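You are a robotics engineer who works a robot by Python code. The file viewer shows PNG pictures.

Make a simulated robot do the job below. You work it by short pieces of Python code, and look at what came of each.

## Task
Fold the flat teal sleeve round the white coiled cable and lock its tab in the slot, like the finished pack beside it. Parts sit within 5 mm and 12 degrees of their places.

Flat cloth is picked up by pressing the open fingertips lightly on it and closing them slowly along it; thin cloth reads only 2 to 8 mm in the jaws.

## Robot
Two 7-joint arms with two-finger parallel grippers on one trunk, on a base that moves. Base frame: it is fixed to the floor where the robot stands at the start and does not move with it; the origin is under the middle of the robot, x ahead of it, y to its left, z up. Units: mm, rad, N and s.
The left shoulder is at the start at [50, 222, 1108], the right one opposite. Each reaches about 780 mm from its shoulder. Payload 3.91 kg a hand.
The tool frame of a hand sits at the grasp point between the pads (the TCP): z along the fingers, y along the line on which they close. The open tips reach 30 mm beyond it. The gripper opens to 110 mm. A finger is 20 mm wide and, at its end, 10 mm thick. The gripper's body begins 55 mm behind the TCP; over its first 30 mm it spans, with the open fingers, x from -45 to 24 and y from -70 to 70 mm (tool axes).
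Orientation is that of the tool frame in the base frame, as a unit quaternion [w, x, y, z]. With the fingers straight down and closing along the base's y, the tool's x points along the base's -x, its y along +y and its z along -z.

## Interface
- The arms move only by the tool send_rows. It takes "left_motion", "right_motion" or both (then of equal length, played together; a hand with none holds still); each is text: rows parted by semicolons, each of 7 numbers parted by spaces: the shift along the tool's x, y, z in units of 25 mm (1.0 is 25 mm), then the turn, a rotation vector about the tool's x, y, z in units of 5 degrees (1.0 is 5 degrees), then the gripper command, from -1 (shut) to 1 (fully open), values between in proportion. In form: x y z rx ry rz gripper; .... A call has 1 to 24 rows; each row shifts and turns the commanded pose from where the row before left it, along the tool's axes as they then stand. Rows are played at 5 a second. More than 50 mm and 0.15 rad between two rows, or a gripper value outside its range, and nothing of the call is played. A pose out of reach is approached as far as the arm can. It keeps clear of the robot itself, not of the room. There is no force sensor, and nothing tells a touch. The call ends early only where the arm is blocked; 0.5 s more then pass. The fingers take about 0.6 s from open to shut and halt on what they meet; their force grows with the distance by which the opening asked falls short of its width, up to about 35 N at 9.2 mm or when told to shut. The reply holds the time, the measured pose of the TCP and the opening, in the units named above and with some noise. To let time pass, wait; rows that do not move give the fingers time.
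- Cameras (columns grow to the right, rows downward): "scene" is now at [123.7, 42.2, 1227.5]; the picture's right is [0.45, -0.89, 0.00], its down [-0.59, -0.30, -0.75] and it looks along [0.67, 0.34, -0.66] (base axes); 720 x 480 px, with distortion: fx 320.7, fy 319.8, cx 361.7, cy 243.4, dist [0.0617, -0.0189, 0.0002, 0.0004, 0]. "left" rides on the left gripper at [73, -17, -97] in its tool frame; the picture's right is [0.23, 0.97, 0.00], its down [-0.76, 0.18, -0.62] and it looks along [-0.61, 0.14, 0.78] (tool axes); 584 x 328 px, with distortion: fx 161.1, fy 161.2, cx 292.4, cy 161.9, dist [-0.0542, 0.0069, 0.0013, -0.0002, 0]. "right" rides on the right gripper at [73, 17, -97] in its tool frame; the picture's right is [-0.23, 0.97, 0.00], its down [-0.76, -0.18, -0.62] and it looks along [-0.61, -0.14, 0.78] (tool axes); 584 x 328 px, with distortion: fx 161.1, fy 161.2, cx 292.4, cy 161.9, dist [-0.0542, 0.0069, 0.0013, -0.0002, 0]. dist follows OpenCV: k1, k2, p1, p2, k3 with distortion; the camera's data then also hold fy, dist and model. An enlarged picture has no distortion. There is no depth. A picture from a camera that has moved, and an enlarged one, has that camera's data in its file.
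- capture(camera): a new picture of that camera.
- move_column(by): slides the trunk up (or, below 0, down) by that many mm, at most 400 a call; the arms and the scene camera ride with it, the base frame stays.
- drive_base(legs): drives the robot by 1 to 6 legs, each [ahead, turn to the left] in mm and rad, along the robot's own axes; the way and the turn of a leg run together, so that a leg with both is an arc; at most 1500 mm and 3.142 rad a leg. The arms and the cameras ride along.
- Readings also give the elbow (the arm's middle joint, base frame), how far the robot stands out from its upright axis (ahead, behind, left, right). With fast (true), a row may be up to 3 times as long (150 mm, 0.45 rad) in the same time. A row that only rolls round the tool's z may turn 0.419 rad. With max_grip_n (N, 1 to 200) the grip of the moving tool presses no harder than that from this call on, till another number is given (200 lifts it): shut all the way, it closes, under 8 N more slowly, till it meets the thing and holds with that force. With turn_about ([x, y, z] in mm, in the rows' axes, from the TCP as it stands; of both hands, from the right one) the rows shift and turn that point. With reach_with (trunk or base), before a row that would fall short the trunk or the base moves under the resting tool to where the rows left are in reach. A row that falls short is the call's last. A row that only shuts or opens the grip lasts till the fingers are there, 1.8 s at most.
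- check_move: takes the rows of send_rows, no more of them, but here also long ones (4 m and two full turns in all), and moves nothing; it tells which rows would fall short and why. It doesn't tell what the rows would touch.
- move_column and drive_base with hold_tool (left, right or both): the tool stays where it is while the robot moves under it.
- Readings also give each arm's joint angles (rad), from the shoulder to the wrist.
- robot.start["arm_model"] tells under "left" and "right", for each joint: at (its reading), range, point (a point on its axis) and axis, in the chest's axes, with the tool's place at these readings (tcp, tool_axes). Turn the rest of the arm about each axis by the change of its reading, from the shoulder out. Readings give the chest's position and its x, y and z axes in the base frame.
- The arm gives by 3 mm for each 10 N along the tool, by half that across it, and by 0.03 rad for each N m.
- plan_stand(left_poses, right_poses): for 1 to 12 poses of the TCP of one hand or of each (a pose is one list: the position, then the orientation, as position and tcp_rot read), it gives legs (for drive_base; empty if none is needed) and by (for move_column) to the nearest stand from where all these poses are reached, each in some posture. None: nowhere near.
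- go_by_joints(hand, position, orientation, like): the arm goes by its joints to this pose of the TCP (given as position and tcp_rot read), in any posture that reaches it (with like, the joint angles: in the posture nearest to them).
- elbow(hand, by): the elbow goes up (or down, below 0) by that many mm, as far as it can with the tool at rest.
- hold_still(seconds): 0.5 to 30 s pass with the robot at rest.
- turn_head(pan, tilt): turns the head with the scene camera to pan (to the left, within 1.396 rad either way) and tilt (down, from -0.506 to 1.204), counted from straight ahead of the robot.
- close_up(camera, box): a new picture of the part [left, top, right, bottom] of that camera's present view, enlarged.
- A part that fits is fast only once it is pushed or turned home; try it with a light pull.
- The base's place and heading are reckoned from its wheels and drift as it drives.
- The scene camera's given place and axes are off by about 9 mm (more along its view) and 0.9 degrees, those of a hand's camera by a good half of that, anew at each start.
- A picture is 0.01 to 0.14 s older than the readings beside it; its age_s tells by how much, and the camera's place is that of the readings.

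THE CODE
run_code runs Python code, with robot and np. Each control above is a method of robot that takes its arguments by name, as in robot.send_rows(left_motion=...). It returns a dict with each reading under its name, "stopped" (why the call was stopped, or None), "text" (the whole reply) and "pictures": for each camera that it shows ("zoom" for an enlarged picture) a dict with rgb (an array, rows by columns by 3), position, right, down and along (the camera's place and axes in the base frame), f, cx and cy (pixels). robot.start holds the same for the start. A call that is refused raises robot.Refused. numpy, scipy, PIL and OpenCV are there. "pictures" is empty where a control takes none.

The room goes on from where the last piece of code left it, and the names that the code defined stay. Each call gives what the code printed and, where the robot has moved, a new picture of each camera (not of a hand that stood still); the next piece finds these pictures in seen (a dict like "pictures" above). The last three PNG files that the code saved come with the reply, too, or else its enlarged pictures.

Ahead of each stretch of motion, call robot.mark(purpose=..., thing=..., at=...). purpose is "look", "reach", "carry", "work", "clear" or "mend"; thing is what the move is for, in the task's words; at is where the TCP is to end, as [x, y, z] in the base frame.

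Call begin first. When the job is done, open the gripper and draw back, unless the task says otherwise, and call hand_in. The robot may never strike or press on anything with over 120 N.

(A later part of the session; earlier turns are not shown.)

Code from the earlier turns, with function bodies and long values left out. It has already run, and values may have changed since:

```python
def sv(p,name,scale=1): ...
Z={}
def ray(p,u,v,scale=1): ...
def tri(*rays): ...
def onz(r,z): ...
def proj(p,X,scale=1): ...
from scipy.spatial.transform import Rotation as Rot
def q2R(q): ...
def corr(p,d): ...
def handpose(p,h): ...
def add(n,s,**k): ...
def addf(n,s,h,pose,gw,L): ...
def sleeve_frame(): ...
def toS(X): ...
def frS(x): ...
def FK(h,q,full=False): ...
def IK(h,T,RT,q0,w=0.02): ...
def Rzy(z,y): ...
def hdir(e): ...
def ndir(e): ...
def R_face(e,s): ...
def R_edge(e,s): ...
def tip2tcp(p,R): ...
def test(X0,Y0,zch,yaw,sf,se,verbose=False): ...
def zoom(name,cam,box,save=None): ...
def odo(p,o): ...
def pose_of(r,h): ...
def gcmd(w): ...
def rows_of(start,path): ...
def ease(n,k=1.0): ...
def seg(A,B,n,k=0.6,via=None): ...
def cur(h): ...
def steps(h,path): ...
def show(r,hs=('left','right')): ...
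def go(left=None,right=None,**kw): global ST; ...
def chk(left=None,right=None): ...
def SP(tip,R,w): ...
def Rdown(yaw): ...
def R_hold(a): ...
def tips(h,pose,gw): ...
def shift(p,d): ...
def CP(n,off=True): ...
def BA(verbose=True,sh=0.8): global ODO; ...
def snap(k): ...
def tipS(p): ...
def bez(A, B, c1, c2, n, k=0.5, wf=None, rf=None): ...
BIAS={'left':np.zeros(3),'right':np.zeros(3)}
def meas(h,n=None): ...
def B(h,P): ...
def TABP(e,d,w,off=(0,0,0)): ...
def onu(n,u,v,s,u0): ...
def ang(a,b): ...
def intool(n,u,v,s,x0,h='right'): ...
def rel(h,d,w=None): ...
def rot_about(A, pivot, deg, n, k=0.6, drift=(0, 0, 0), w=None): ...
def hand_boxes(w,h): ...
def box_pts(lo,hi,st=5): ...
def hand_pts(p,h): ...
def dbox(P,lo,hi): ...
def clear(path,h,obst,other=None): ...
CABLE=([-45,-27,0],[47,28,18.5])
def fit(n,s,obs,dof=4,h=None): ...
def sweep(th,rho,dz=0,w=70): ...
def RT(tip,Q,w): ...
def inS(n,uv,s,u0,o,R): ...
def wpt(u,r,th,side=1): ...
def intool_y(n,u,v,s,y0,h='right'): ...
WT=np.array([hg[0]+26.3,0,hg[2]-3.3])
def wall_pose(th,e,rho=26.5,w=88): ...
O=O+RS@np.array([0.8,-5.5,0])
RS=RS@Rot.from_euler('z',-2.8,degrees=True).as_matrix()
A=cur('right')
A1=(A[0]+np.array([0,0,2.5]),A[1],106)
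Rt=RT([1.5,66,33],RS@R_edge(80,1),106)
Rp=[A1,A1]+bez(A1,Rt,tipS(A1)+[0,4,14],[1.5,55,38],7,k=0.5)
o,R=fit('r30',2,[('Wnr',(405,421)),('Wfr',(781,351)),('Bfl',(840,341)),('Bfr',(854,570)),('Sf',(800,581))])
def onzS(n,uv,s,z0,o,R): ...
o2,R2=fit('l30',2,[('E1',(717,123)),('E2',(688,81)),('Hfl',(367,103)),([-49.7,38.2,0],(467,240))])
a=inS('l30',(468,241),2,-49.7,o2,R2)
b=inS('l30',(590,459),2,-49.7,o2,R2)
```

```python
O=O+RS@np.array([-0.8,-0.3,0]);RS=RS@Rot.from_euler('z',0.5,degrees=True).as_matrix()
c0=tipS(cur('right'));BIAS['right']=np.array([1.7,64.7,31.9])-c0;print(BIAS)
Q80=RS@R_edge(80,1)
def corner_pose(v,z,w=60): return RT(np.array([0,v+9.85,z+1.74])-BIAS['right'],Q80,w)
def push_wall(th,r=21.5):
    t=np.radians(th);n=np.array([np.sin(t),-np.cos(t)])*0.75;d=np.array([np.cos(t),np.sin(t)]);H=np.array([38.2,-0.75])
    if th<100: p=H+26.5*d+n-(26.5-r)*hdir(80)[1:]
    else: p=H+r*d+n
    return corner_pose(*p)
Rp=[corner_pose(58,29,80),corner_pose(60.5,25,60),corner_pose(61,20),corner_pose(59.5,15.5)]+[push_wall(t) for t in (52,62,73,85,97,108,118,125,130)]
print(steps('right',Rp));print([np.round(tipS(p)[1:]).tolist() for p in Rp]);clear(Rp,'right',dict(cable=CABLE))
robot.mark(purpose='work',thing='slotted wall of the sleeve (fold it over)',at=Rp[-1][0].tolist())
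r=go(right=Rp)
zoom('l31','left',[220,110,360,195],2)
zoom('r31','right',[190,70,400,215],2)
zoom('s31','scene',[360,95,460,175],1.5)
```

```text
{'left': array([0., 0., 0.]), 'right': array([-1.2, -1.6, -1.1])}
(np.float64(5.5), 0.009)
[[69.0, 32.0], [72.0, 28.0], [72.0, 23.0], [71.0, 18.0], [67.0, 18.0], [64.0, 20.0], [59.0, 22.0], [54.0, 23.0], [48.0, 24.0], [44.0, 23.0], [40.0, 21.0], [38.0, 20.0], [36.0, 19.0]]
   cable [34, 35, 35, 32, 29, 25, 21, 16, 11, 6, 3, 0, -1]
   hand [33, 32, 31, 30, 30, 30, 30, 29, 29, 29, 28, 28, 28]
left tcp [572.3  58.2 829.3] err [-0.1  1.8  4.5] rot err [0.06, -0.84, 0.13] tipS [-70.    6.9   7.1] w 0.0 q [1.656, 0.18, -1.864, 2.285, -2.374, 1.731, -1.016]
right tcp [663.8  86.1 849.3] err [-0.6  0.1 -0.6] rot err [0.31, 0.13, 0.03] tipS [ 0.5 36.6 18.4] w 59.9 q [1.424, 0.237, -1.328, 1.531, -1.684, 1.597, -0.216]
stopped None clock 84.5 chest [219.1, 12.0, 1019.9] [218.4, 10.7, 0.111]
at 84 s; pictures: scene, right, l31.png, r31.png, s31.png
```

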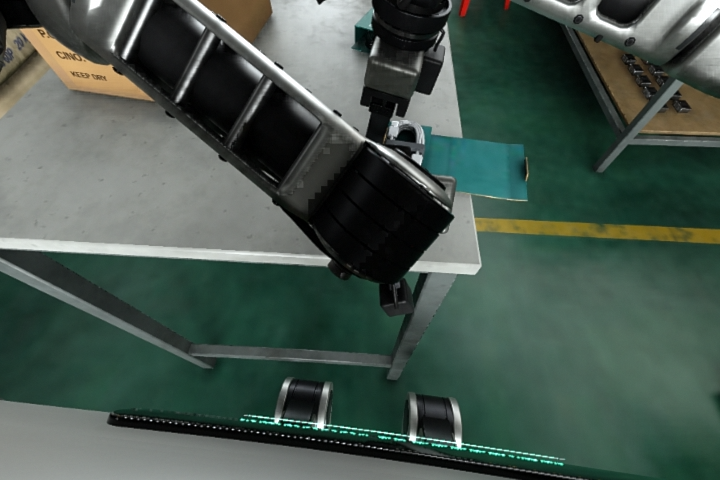

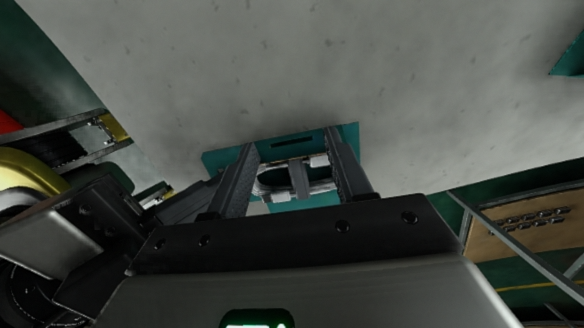

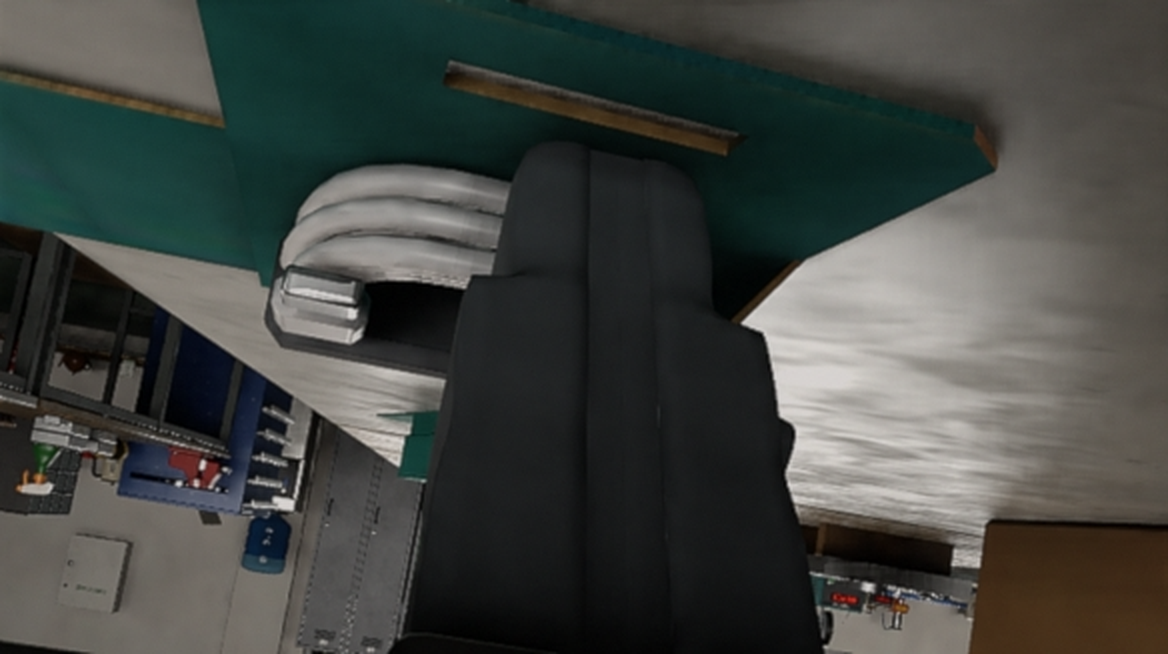

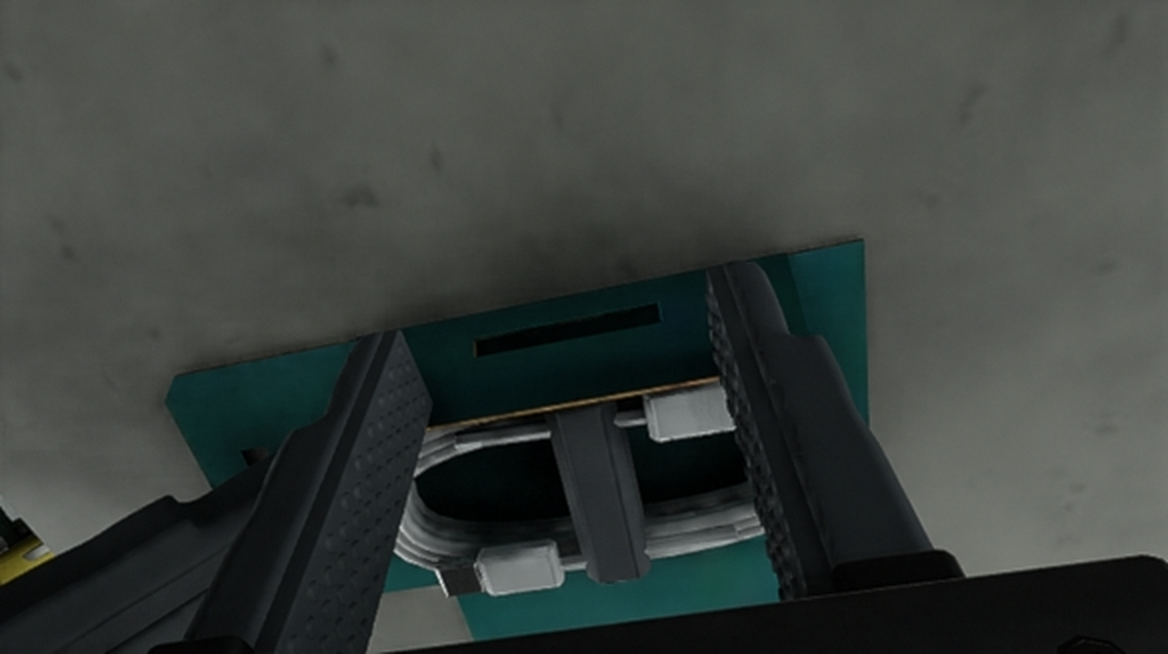

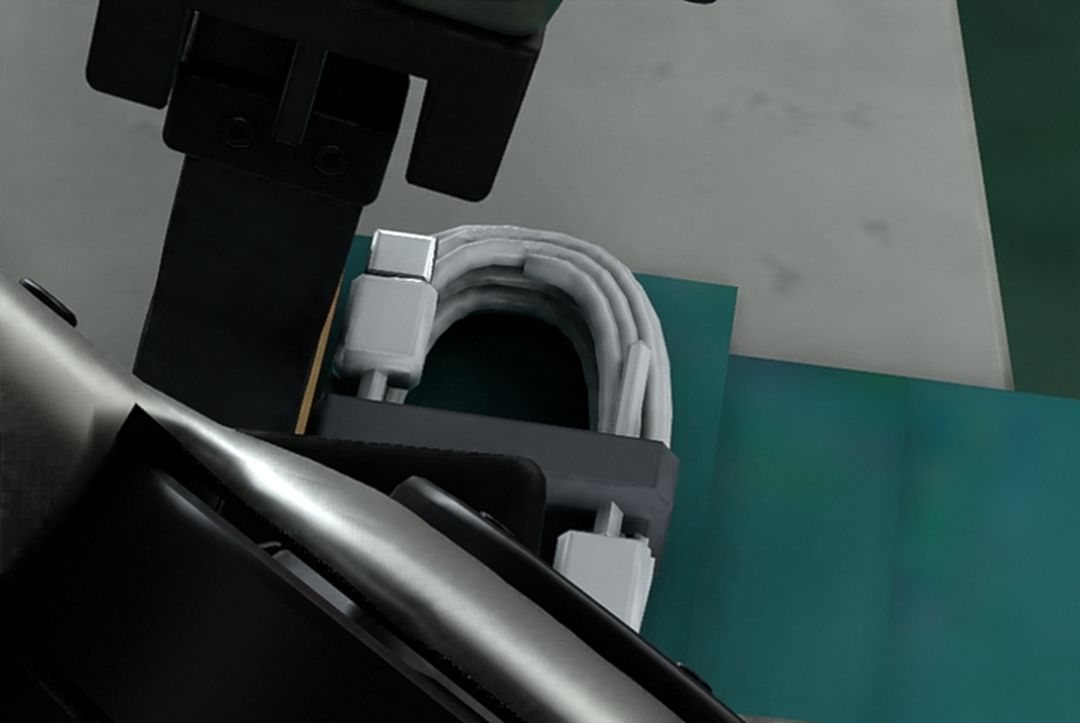

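```python
o,R=fit('r31',2,[('Bfl',(863,240)),('E1',(178,377)),('E2',(165,399)),('Hfl',(258,447)),('Sn',(457,598))])
a=onu('l31',799,261,2,-49.7);b=onu('l31',737,321,2,-49.7);print(a,b,180-ang(a,b)[0])
hp=handpose(Z['r31'],'right');BIAS['right']=0.5*((hp[1]+30*hp[0][:,2]-o)@R-tipS(cur('right')))+0.5*BIAS['right'];print(BIAS)
Rp=[push_wall(t) for t in (133,139,145,151,155,158,158)]
print([np.round(tipS(p)[1:]).tolist() for p in Rp]);clear(Rp,'right',dict(base=([-103,-164,-3],[66,38,0])))
robot.mark(purpose='work',thing='slotted wall of the sleeve (press its crease)',at=Rp[-1][0].tolist())
r=go(right=Rp)
zoom('l32','left',[220,110,360,195],2)
zoom('r32','right',[190,70,400,215],2)
zoom('s32','scene',[360,95,460,175],1.5)
```

```text
r31 sleeve offset [-0.4  1.5  1.1] [-0.07] rms 5.1
   tip in sleeve [-0.3 35.4 17.4] cmd [ 1.2 36.4 19. ] axes [[-0.002, 0.984, 0.178], [1.0, 0.001, 0.002], [0.002, 0.178, -0.984]]
[-49.7  37.9  -1.8] [-49.7  30.6   8.1] 126.7
{'left': array([0., 0., 0.]), 'right': array([-1.3, -1.3, -1.4])}
[[35.0, 19.0], [34.0, 17.0], [32.0, 15.0], [31.0, 13.0], [30.0, 12.0], [30.0, 11.0], [30.0, 11.0]]
   base [17, 15, 14, 12, 10, 9, 9]
   hand [28, 27, 26, 26, 26, 26, 26]
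left tcp [572.3  58.2 829.3] err [-0.1  1.8  4.5] rot err [0.16, -0.83, 0.18] tipS [-70.    7.    7.1] w 0.0 q [1.656, 0.18, -1.864, 2.285, -2.374, 1.731, -1.016]
right tcp [663.   78.1 840.9] err [-1.7 -1.2 -1.1] rot err [0.14, -0.04, 0.1] tipS [-0.4 28.5 10. ] w 59.9 q [1.41, 0.26, -1.335, 1.546, -1.693, 1.587, -0.225]
stopped None clock 86.3 chest [219.1, 11.9, 1019.9] [218.3, 10.7, 0.111]
at 86 s; pictures: scene, right, l32.png, r32.png, s32.png
```

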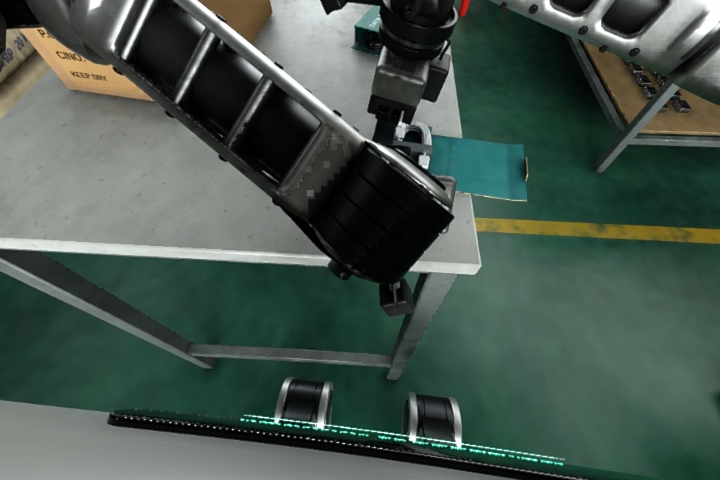

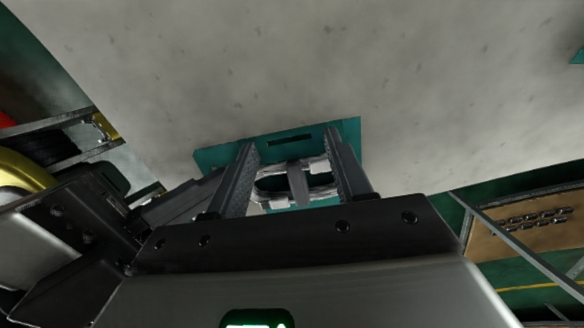

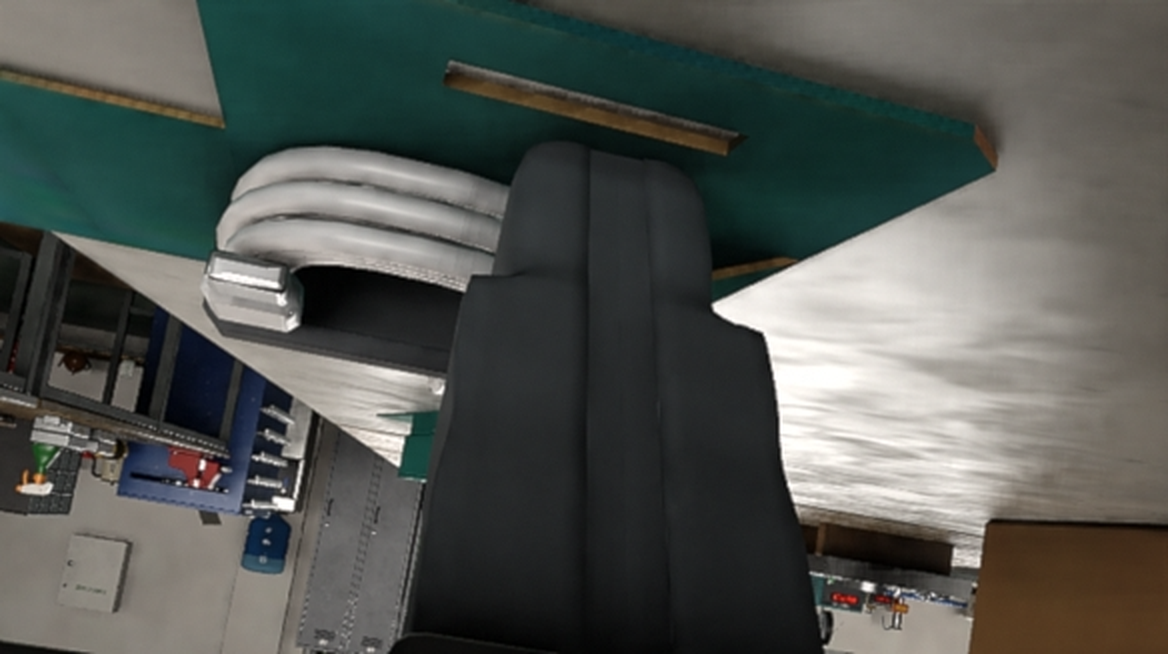

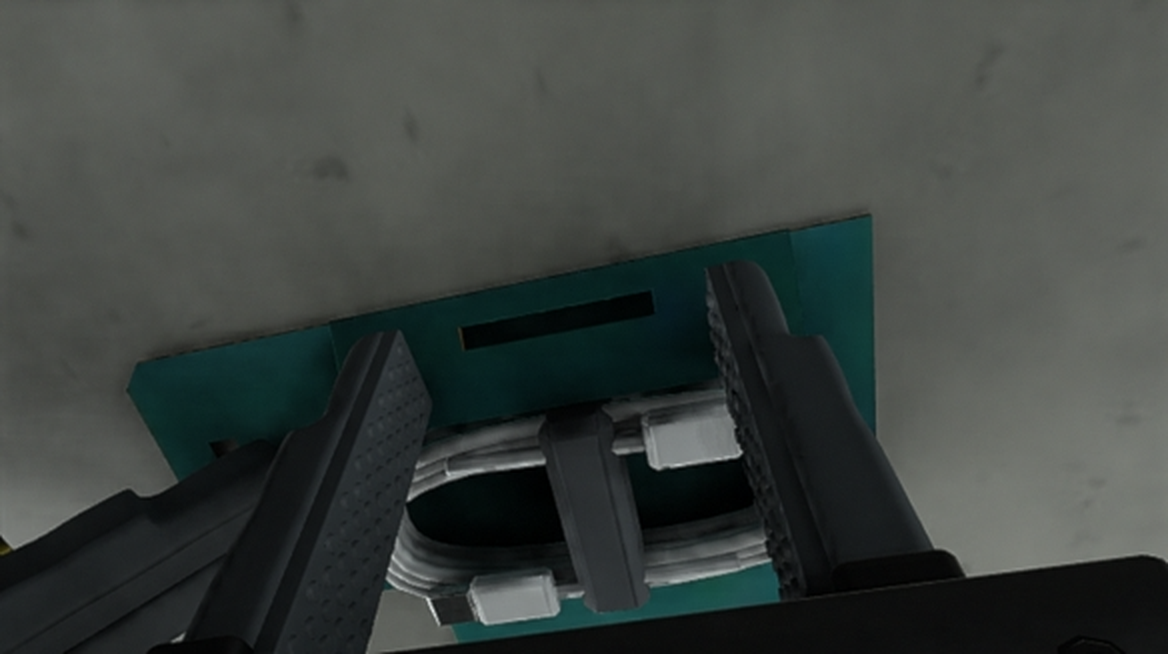

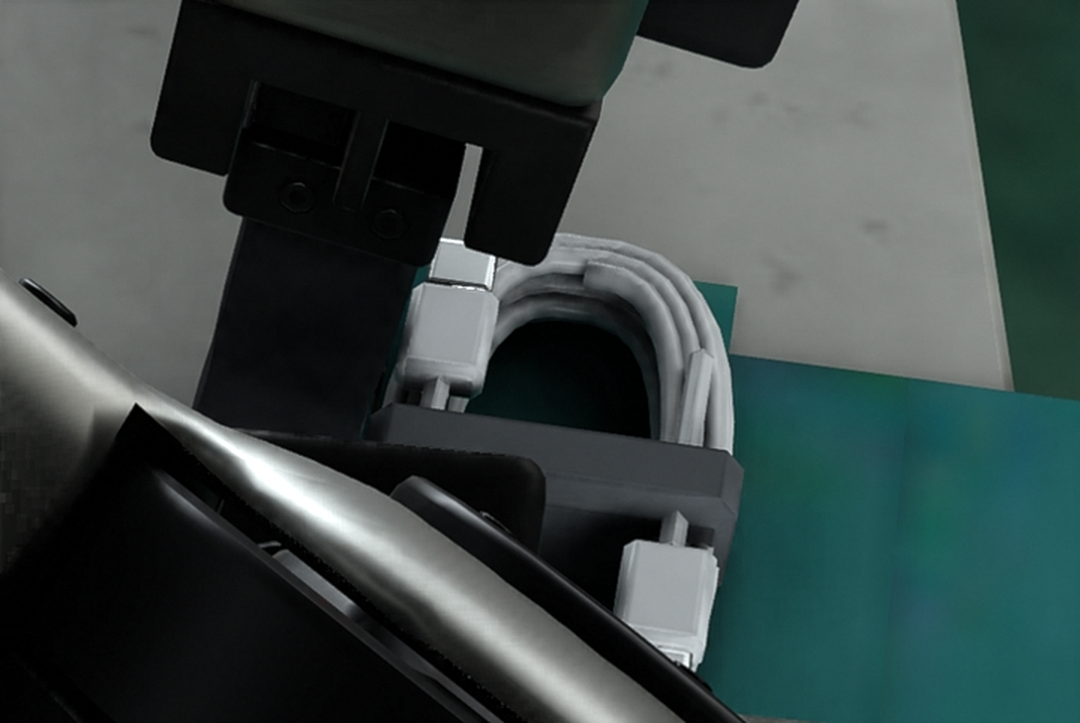

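```python
A=cur('right');p0=tipS(A)
Rt=RT(np.array([0,-57,6])-BIAS['right'],Q80,24)
Rp=bez(A,Rt,p0+[0,6,52],[1,-62,52],13,k=0.5,wf=lambda s:1.0*(s>0.4))
print(steps('right',Rp));print([np.round(tipS(p)[1:]).tolist() for p in Rp]);clear(Rp,'right',dict(cable=([-45,-41,0],[46,14,18.5])))
robot.mark(purpose='reach',thing='white coiled cable (centre it again)',at=Rt[0].tolist())
r=go(right=Rp)
zoom('l33','left',[200,100,370,195],2)
zoom('r33','right',[170,0,400,170],2)
```

```text
(np.float64(13.6), 0.0)
[[30.0, 18.0], [28.0, 26.0], [24.0, 33.0], [17.0, 40.0], [6.0, 44.0], [-6.0, 46.0], [-20.0, 45.0], [-33.0, 41.0], [-43.0, 35.0], [-50.0, 28.0], [-54.0, 20.0], [-56.0, 13.0], [-56.0, 7.0]]
   cable [6, 7, 13, 19, 24, 25, 24, 21, 17, 11, 5, 5, 5]
   hand [27, 28, 31, 34, 36, 37, 38, 36, 34, 31, 27, 25, 25]
left tcp [572.3  58.2 829.3] err [-0.1  1.8  4.5] rot err [0.16, -0.83, 0.18] tipS [-70.    7.    7.1] w 0.0 q [1.656, 0.18, -1.864, 2.285, -2.372, 1.731, -1.016]
right tcp [665.9  -8.7 836.8] err [-0.7 -2.7 -1.5] rot err [0.22, -0.28, 0.07] tipS [  0.7 -58.3   5.9] w 23.9 q [1.367, 0.532, -1.3, 1.751, -1.667, 1.593, -0.298]
stopped None clock 89.3 chest [219.2, 11.8, 1019.9] [218.4, 10.7, 0.111]
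at 89 s; pictures: scene, right, l33.png, r33.png
```

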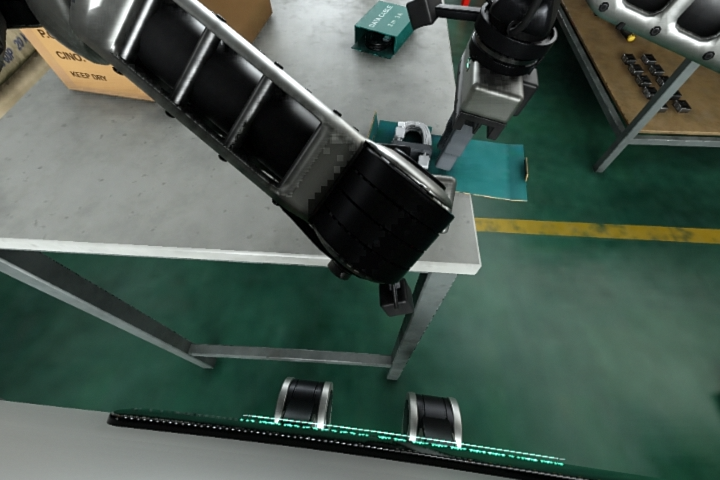

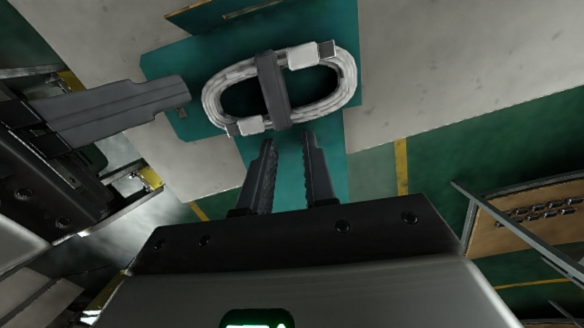

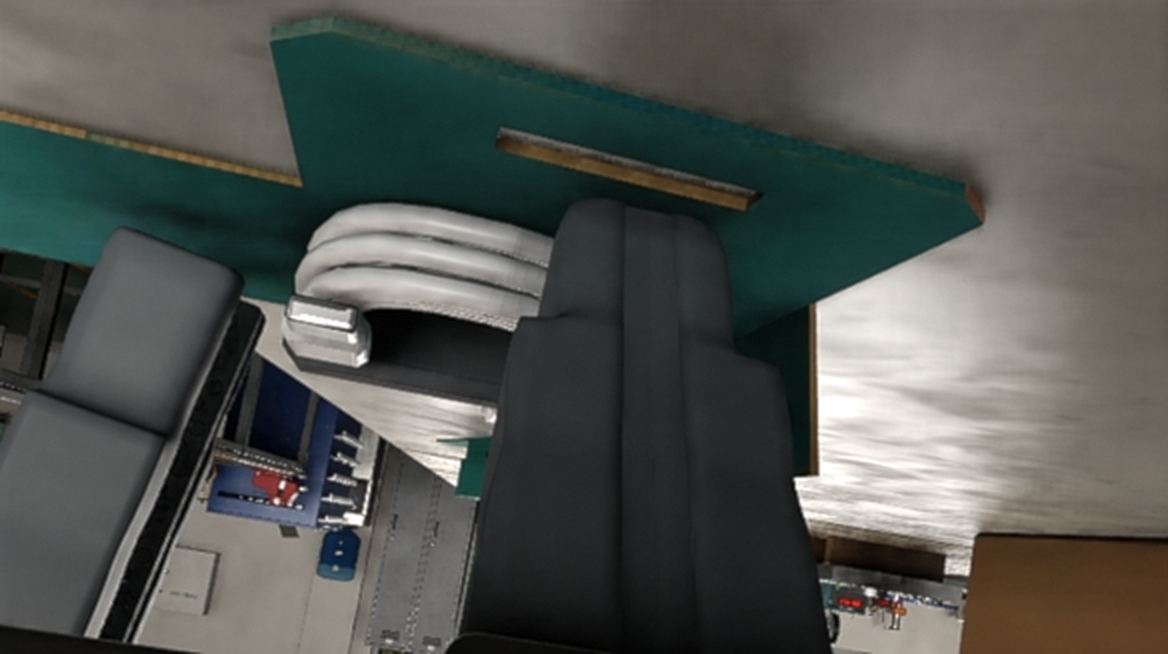

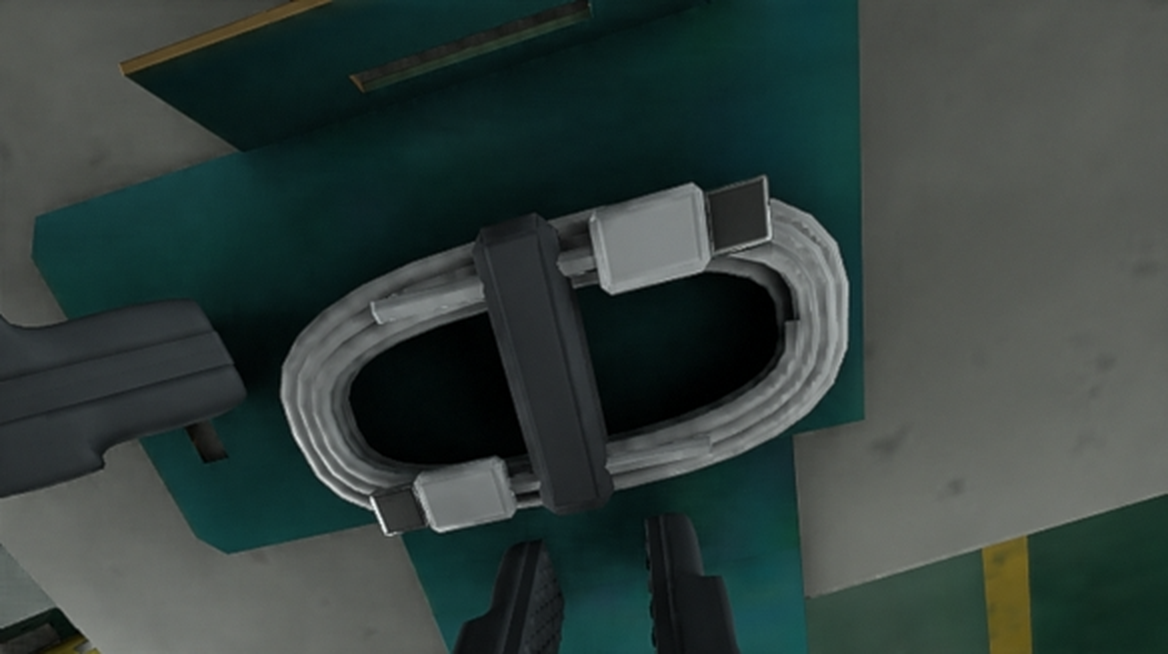

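```python
o,R=fit('r33',2,[('Wnr',(243,151)),('E1',(36,217)),('E2',(32,258)),('E3',(196,536)),('E4',(228,554)),('Bfr',(864,419)),('Sf',(793,435)),('Hfr',(229,458)),('Hnr',(203,463))])
P=[onzS('r33',uv,2,17,o,R) for uv in ((766,177),(772,240),(371,495),(386,536))];print(P,np.mean(P,0))
P=[onzS('r33',uv,2,18.5,o,R) for uv in ((495,246),(540,234),(556,505),(597,497))];print(P,np.mean(P,0))
p=inS('r33',(123,70),2,-49.7,o,R);print(p,np.degrees(np.arctan2(p[2]+0.75,p[1]-38.2)))
o2,R2=fit('l33',2,[('E1',(983,222)),('E2',(965,195)),('Hfl',(746,211)),('Hfr',(495,149)),('E3',(332,32)),('E4',(271,42)),('Sn',(302,187))])
a=inS('l33',(813,303),2,-49.7,o2,R2);b=inS('l33',(814,474),2,-49.7,o2,R2);print(a,b,180-ang(a,b)[0],ang(a,b)[1])
print('table edge',onzS('r33',(808,598),2,-1.5,o,R),onzS('r33',(1160,496),2,-1.5,o,R))
```

```text
r33 sleeve offset [-1.1 -0.5 -1.6] [-0.12] rms 1.7
   tip in sleeve [  0.8 -58.1   5.6] cmd [  1.3 -55.7   7.4] axes [[-0.004, 0.984, 0.177], [1.0, 0.003, 0.004], [0.004, 0.177, -0.984]]
[array([45.1,  9. , 17. ]), array([45.3, -0.1, 17. ]), array([-44.1, -27.9,  17. ]), array([-44.6, -37.4,  17. ])] [  0.4 -14.1  17. ]
[array([-2.6,  9.6, 18.5]), array([ 5.7,  9.5, 18.5]), array([ -4.3, -38. ,  18.5]), array([  4.8, -38.1,  18.5])] [  0.9 -14.2  18.5]
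[-49.7  42.4  25.7] 81.00404220444237
l33 sleeve offset [ 0.8  0.8 -2.2] [-0.08] rms 0.9
   tip in sleeve [-69.2   5.4   7.2] cmd [-70.2   5.    2.2] axes [[-0.695, -0.049, -0.717], [-0.072, 0.997, 0.001], [0.715, 0.052, -0.697]]
[-49.7  37.9  -0.2] [-49.7  42.2  25.7] 80.6 26.2
table edge [ 51.4 -81.7  -1.5] [134.4 -70.7  -1.5]
at 89 s; pictures: none, as the robot has not moved
```

```python
Rt=rel('right',[0,21.3,0.3])
robot.mark(purpose='work',thing='white coiled cable (slide it to the middle of the base)',at=Rt[0].tolist())
r=go(right=seg(cur('right'),Rt,6,k=0.6))
zoom('r34','right',[170,20,400,190],2)
```

```text
left tcp [572.3  58.2 829.3] err [-0.1  1.8  4.5] rot err [0.16, -0.83, 0.18] tipS [-70.    7.    7.1] w 0.0 q [1.656, 0.18, -1.864, 2.285, -2.372, 1.731, -1.016]
right tcp [666.1  13.1 836.9] err [-0.  -2.2 -1.7] rot err [0.15, -0.03, 0.02] tipS [  1.3 -36.5   6. ] w 23.9 q [1.377, 0.464, -1.309, 1.707, -1.676, 1.593, -0.272]
stopped None clock 90.8 chest [219.1, 11.9, 1019.9] [218.4, 10.7, 0.111]
at 91 s; pictures: scene, right, r34.png
```

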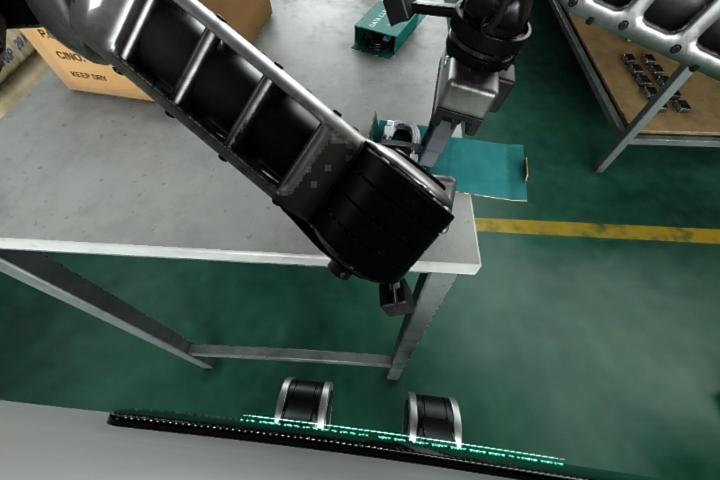

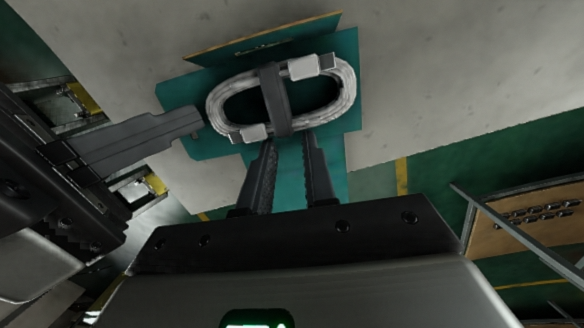

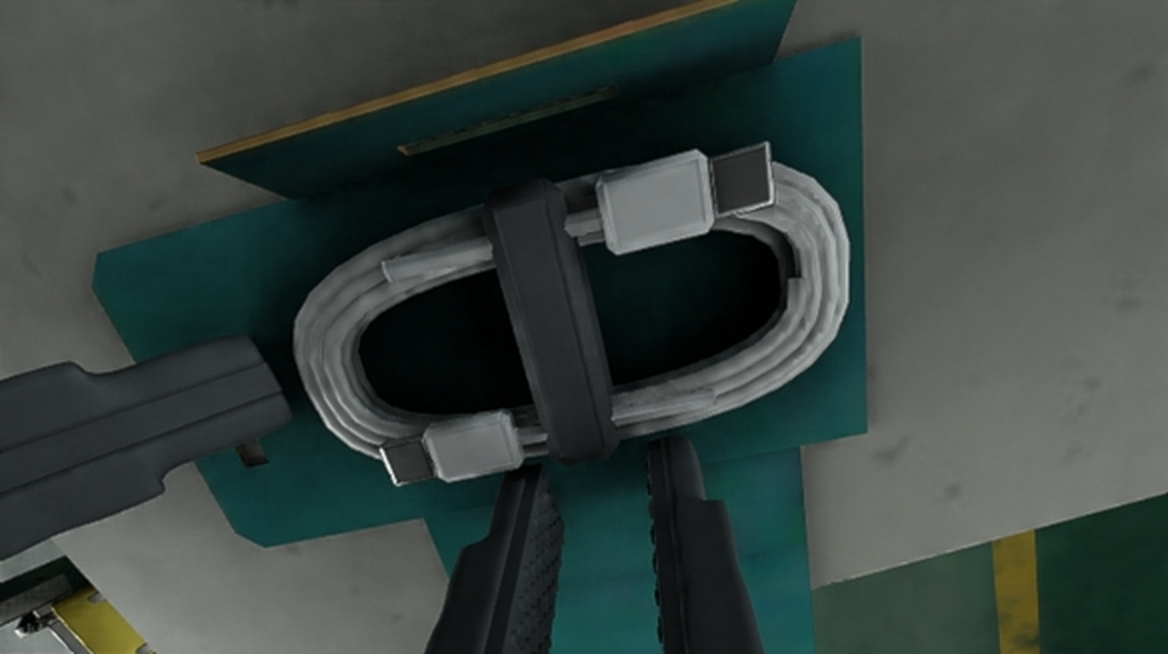

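```python
o,R=fit('r34',2,[('Wnr',(288,199)),('E1',(98,254)),('E2',(93,288)),('E3',(235,531)),('E4',(266,547)),('Bfr',(867,433)),('Bfl',(861,38)),('Sf',(800,447)),('Sn',(424,518)),('Hfr',(269,462)),('Hnr',(245,467))])
P=[onzS('r34',uv,2,17,o,R) for uv in ((768,143),(775,203),(380,447),(395,486))];print(P,np.mean(P,0))
P=[onzS('r34',uv,2,18.5,o,R) for uv in ((504,207),(548,196),(562,457),(603,450))];print(P,np.mean(P,0))
zoom('l34','left',[60,60,260,175],2)
for uv,u0 in (((214,220),-49.7),((366,236),-49.7),((397,310),-18.9),((409,360),-15)): print(inS('l29b',uv,2,u0,o2,R2))
```

```text
r34 sleeve offset [-1.2  1.5 -0.2] [-0.19] rms 1.5
   tip in sleeve [  1.2 -36.3   6.5] cmd [  1.3 -34.4   7.7] axes [[-0.003, 0.984, 0.177], [1.0, 0.003, 0.002], [0.001, 0.177, -0.984]]
[array([44.9, 24.2, 17. ]), array([45.3, 15. , 17. ]), array([-44.2, -13.1,  17. ]), array([-44.6, -22.5,  17. ])] [ 0.4  0.9 17. ]
[array([-2.5, 25. , 18.5]), array([ 5.8, 24.9, 18.5]), array([ -4.4, -23.1,  18.5]), array([  4.8, -23.3,  18.5])] [ 0.9  0.9 18.5]
[ -49.7 -162.4    2.5]
[ -49.7 -144.4   -0.3]
[ -18.9 -161.7    3.5]
[ -15.  -160.7   11.6]
at 91 s; pictures: l34.png
```

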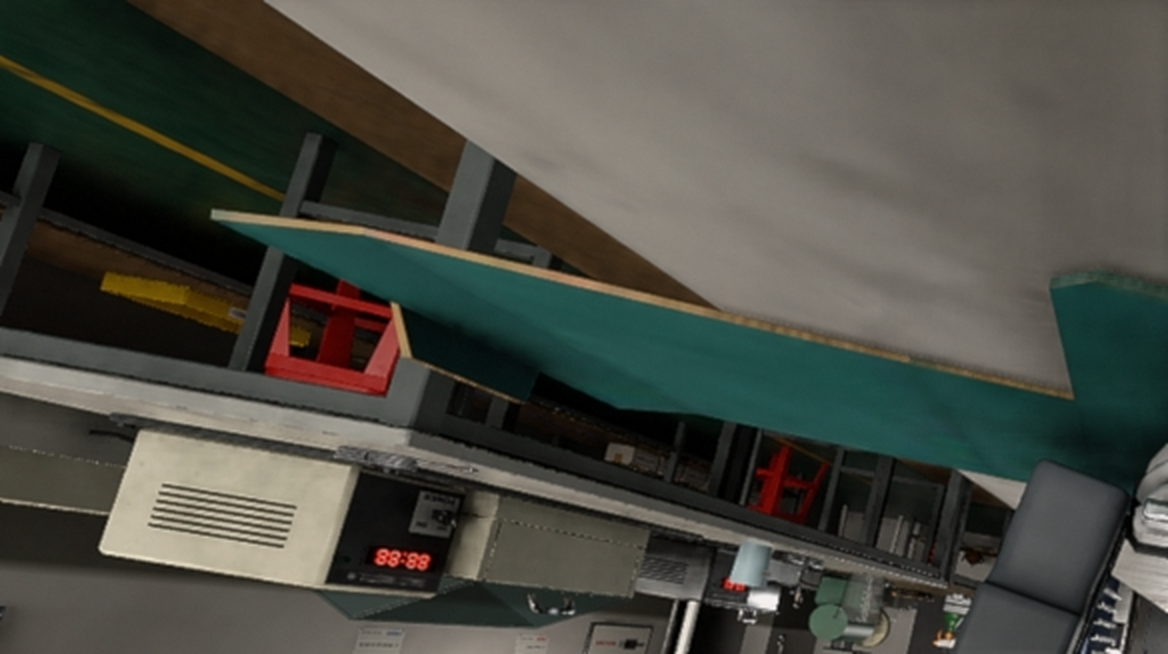

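```python
O=O+RS@np.array([-0.5,0.3,0]);RS=RS@Rot.from_euler('z',-0.15,degrees=True).as_matrix()
BIAS['right']=np.array([-0.7,-1.5,-1.1])
from scipy.interpolate import PchipInterpolator as PI
HB=np.array([-38.3,-0.75]);LW=27.6;LL=78.0;LF=17.8;LT=9.0
def dr(a): a=np.radians(a);return np.array([-np.cos(a),np.sin(a)])
def nr(a): a=np.radians(a);return np.array([np.sin(a),np.cos(a)])     # towards the inner face
def chain(p1,p2,p3=8,p4=90):
    a=HB+LW*dr(p1);b=a+LL*dr(p1+p2);c=b+LF*dr(p1+p2+p3);return a,b,c,c+LT*dr(p1+p2+p3+p4)
def lid_push(p1,p2,e,d=55,w=70,gap=0):
    Th=p1+p2;a=HB+LW*dr(p1);x=nr(e)
    if Th-e<=90: c=a+d*dr(Th)-(0.75+gap)*nr(Th)-10*x
    else: c=a+(d-20)*dr(Th)-(0.75+gap)*nr(Th)+10*x
    return RT(np.array([0,*c])-BIAS['right'],RS@R_edge(e,1),w)
KN=np.array([[0,0,0],[54,36,18],[100,63,37],[138,86,52],[158,102,56],[169,113,56]],float)
f1=PI(KN[:,0],KN[:,1]);fe=PI([0,60,120,169],[-6,18,48,68])
def sweep_pose(Th): return lid_push(float(f1(Th)),Th-float(f1(Th)),float(fe(Th)))
A=cur('right');p0=tipS(A)
Pu=lid_push(0,0,-6,w=110,gap=5)
R1=bez(A,Pu,p0+[0,-25,35],tipS(Pu)+[0,-4,45],15,k=0.45,wf=lambda s:(s-0.25)/0.25,rf=lambda s:s/0.95)
R1+=[(Pu[0],Pu[1],85),(Pu[0],Pu[1],70)]
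R2=[sweep_pose(0)]+[sweep_pose(169*s) for s in ease(23,0.45)]
print(steps('right',R1+R2));print([np.round(tipS(p)[1:]).astype(int).tolist() for p in R1+R2])
TABLE=([-150,-97,-31],[400,520,-1.5])
clear(R1,'right',dict(table=TABLE,cable=CABLE,strip=([-50,-164,-1.5],[50,38,2]),tab=([-19,-163,0],[19,-159,12])))
clear(R2,'right',dict(table=TABLE))
chk(right=R1+R2[::4]+[R2[-1]])
```

```text
(np.float64(12.7), 0.132)
[[-38, 12], [-43, 16], [-48, 20], [-56, 24], [-64, 27], [-73, 28], [-83, 27], [-92, 25], [-100, 21], [-107, 16], [-112, 10], [-116, 3], [-118, -4], [-119, -10], [-118, -15], [-118, -15], [-118, -15], [-118, -10], [-118, -5], [-118, 2], [-117, 9], [-115, 17], [-112, 25], [-108, 34], [-102, 42], [-96, 50], [-88, 57], [-79, 63], [-69, 67], [-59, 70], [-49, 71], [-38, 71], [-29, 69], [-20, 67], [-12, 63], [-4, 58], [2, 53], [7, 48], [11, 44], [15, 41], [17, 37]]
   table [11, 15, 18, 21, 22, 22, 21, 18, 15, 15, 17, 19, 20, 20, 20, 20, 20]
   cable [1, 6, 14, 23, 32, 42, 52, 62, 71, 78, 84, 89, 91, 92, 93, 92, 92]
   strip [7, 11, 14, 17, 19, 19, 17, 15, 11, 6, 4, 4, 4, 4, 6, 4, 4]
   tab [92, 85, 76, 67, 56, 46, 36, 31, 31, 33, 35, 35, 35, 36, 37, 25, 18]
   hand [25, 25, 27, 31, 41, 55, 60, 65, 71, 78, 84, 90, 96, 100, 103, 111, 116]
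   table [20, 21, 21, 20, 20, 23, 28, 35, 42, 49, 55, 60, 63, 65, 65, 64, 62, 58, 54, 50, 45, 42, 38, 35]
   hand [113, 110, 105, 100, 94, 88, 80, 72, 65, 59, 54, 48, 44, 43, 43, 43, 41, 36, 31, 28, 26, 25, 25, 25]
every row is in reach
at 91 s; pictures: scene
```

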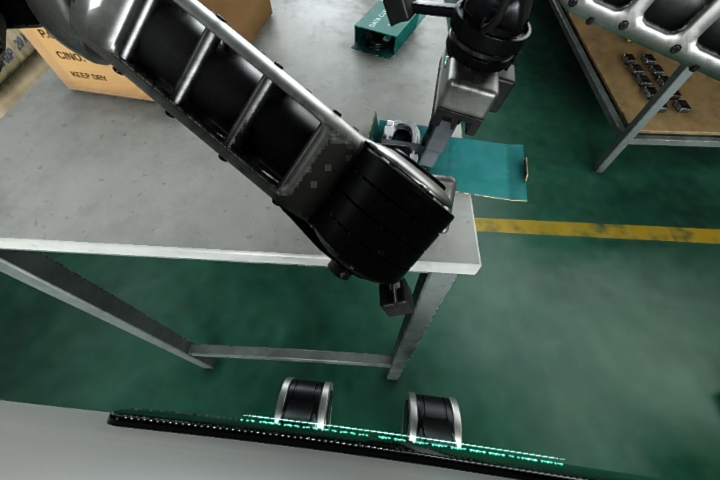

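```python
robot.mark(purpose='reach',thing='long strip of the sleeve (from below)',at=Pu[0].tolist())
r=go(right=R1)
zoom('l35','left',[40,50,260,175],2)
```

```text
left tcp [572.2  58.2 829.3] err [-0.2  1.8  4.5] rot err [0.16, -0.83, 0.18] tipS [-69.7   6.5   7.1] w 0.0 q [1.656, 0.18, -1.864, 2.285, -2.372, 1.731, -1.016]
right tcp [666.8 -94.7 780.6] err [-0.2 -1.7 -2.3] rot err [0.14, -0.12, 0.07] tipS [   0.4 -120.1  -17.5] w 69.9 q [0.349, 0.759, -0.578, 1.456, -0.562, 1.178, -1.777]
stopped None clock 95.1 chest [219.1, 11.9, 1019.9] [218.4, 10.7, 0.111]
at 95 s; pictures: scene, right, l35.png
```

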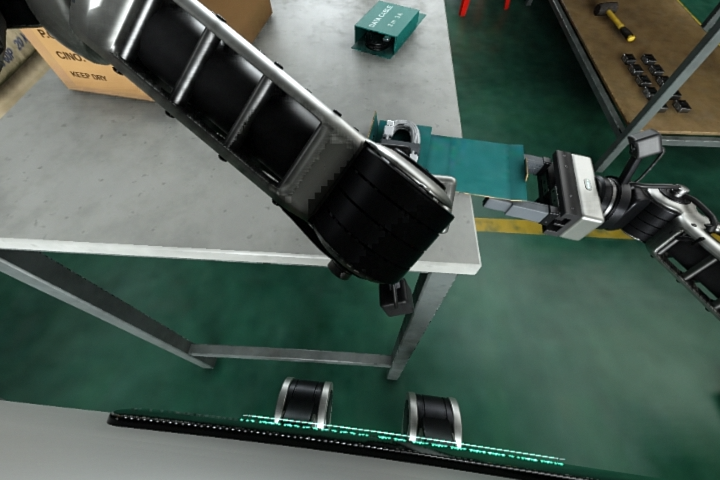

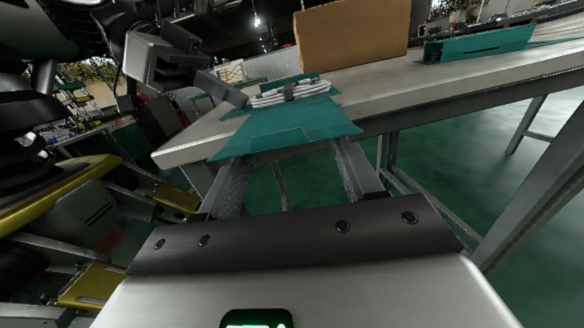

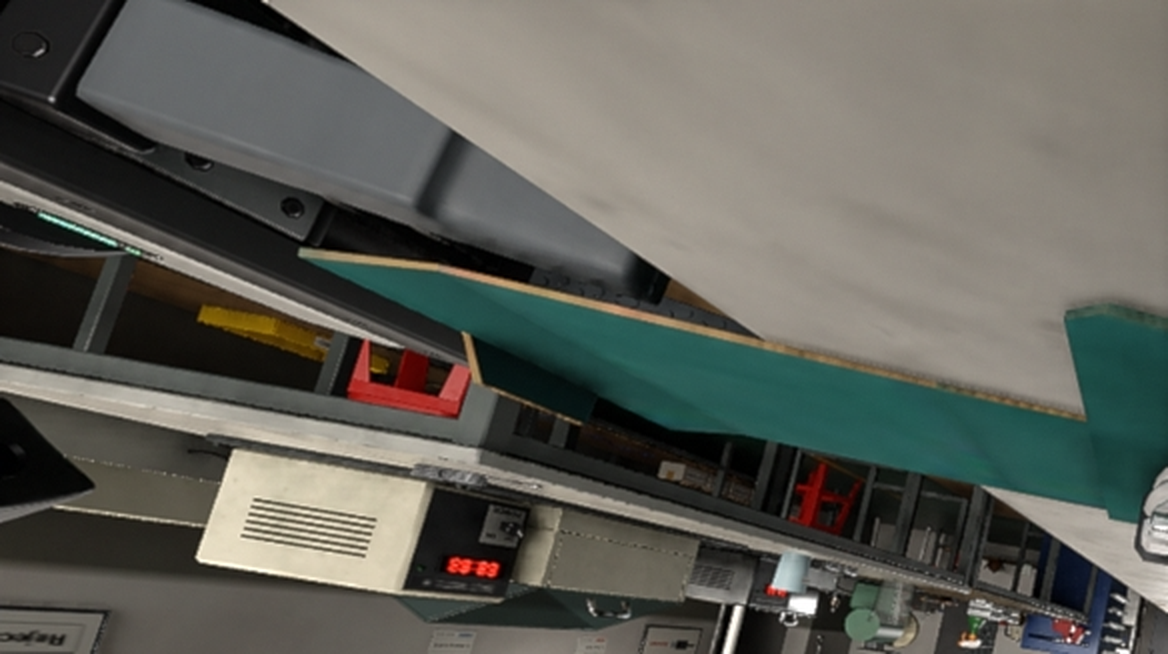

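```python
zoom('r35','right',[415,10,545,80],2)
```

```text
at 95 s; pictures: r35.png
```

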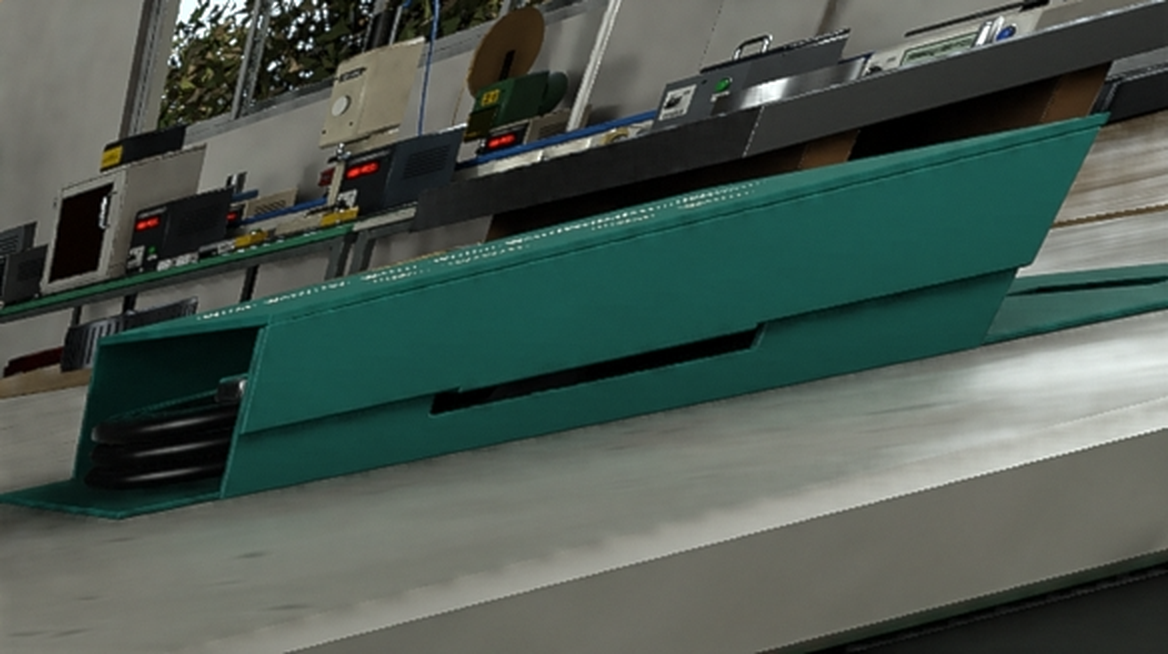

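```python
robot.mark(purpose='work',thing='long strip of the sleeve (fold it over the cable)',at=R2[-1][0].tolist())
r=go(right=R2)
zoom('l36','left',[190,90,400,215],2)
zoom('r36','right',[150,0,430,190],2)
```

```text
left tcp [572.2  58.2 829.3] err [-0.2  1.8  4.5] rot err [0.06, -0.84, 0.13] tipS [-69.7   6.4   7.1] w 0.0 q [1.658, 0.182, -1.862, 2.286, -2.37, 1.733, -1.016]
right tcp [663.5  59.9 865.5] err [-0.5 -1.5 -0.6] rot err [0.17, 0.07, 0.2] tipS [ 0.1 16.1 36.4] w 69.8 q [1.414, 0.438, -1.3, 1.693, -1.592, 1.412, -0.253]
stopped None clock 101.1 chest [218.7, 10.1, 1018.8] [218.4, 10.7, 0.111]
at 101 s; pictures: scene, right, l36.png, r36.png
```

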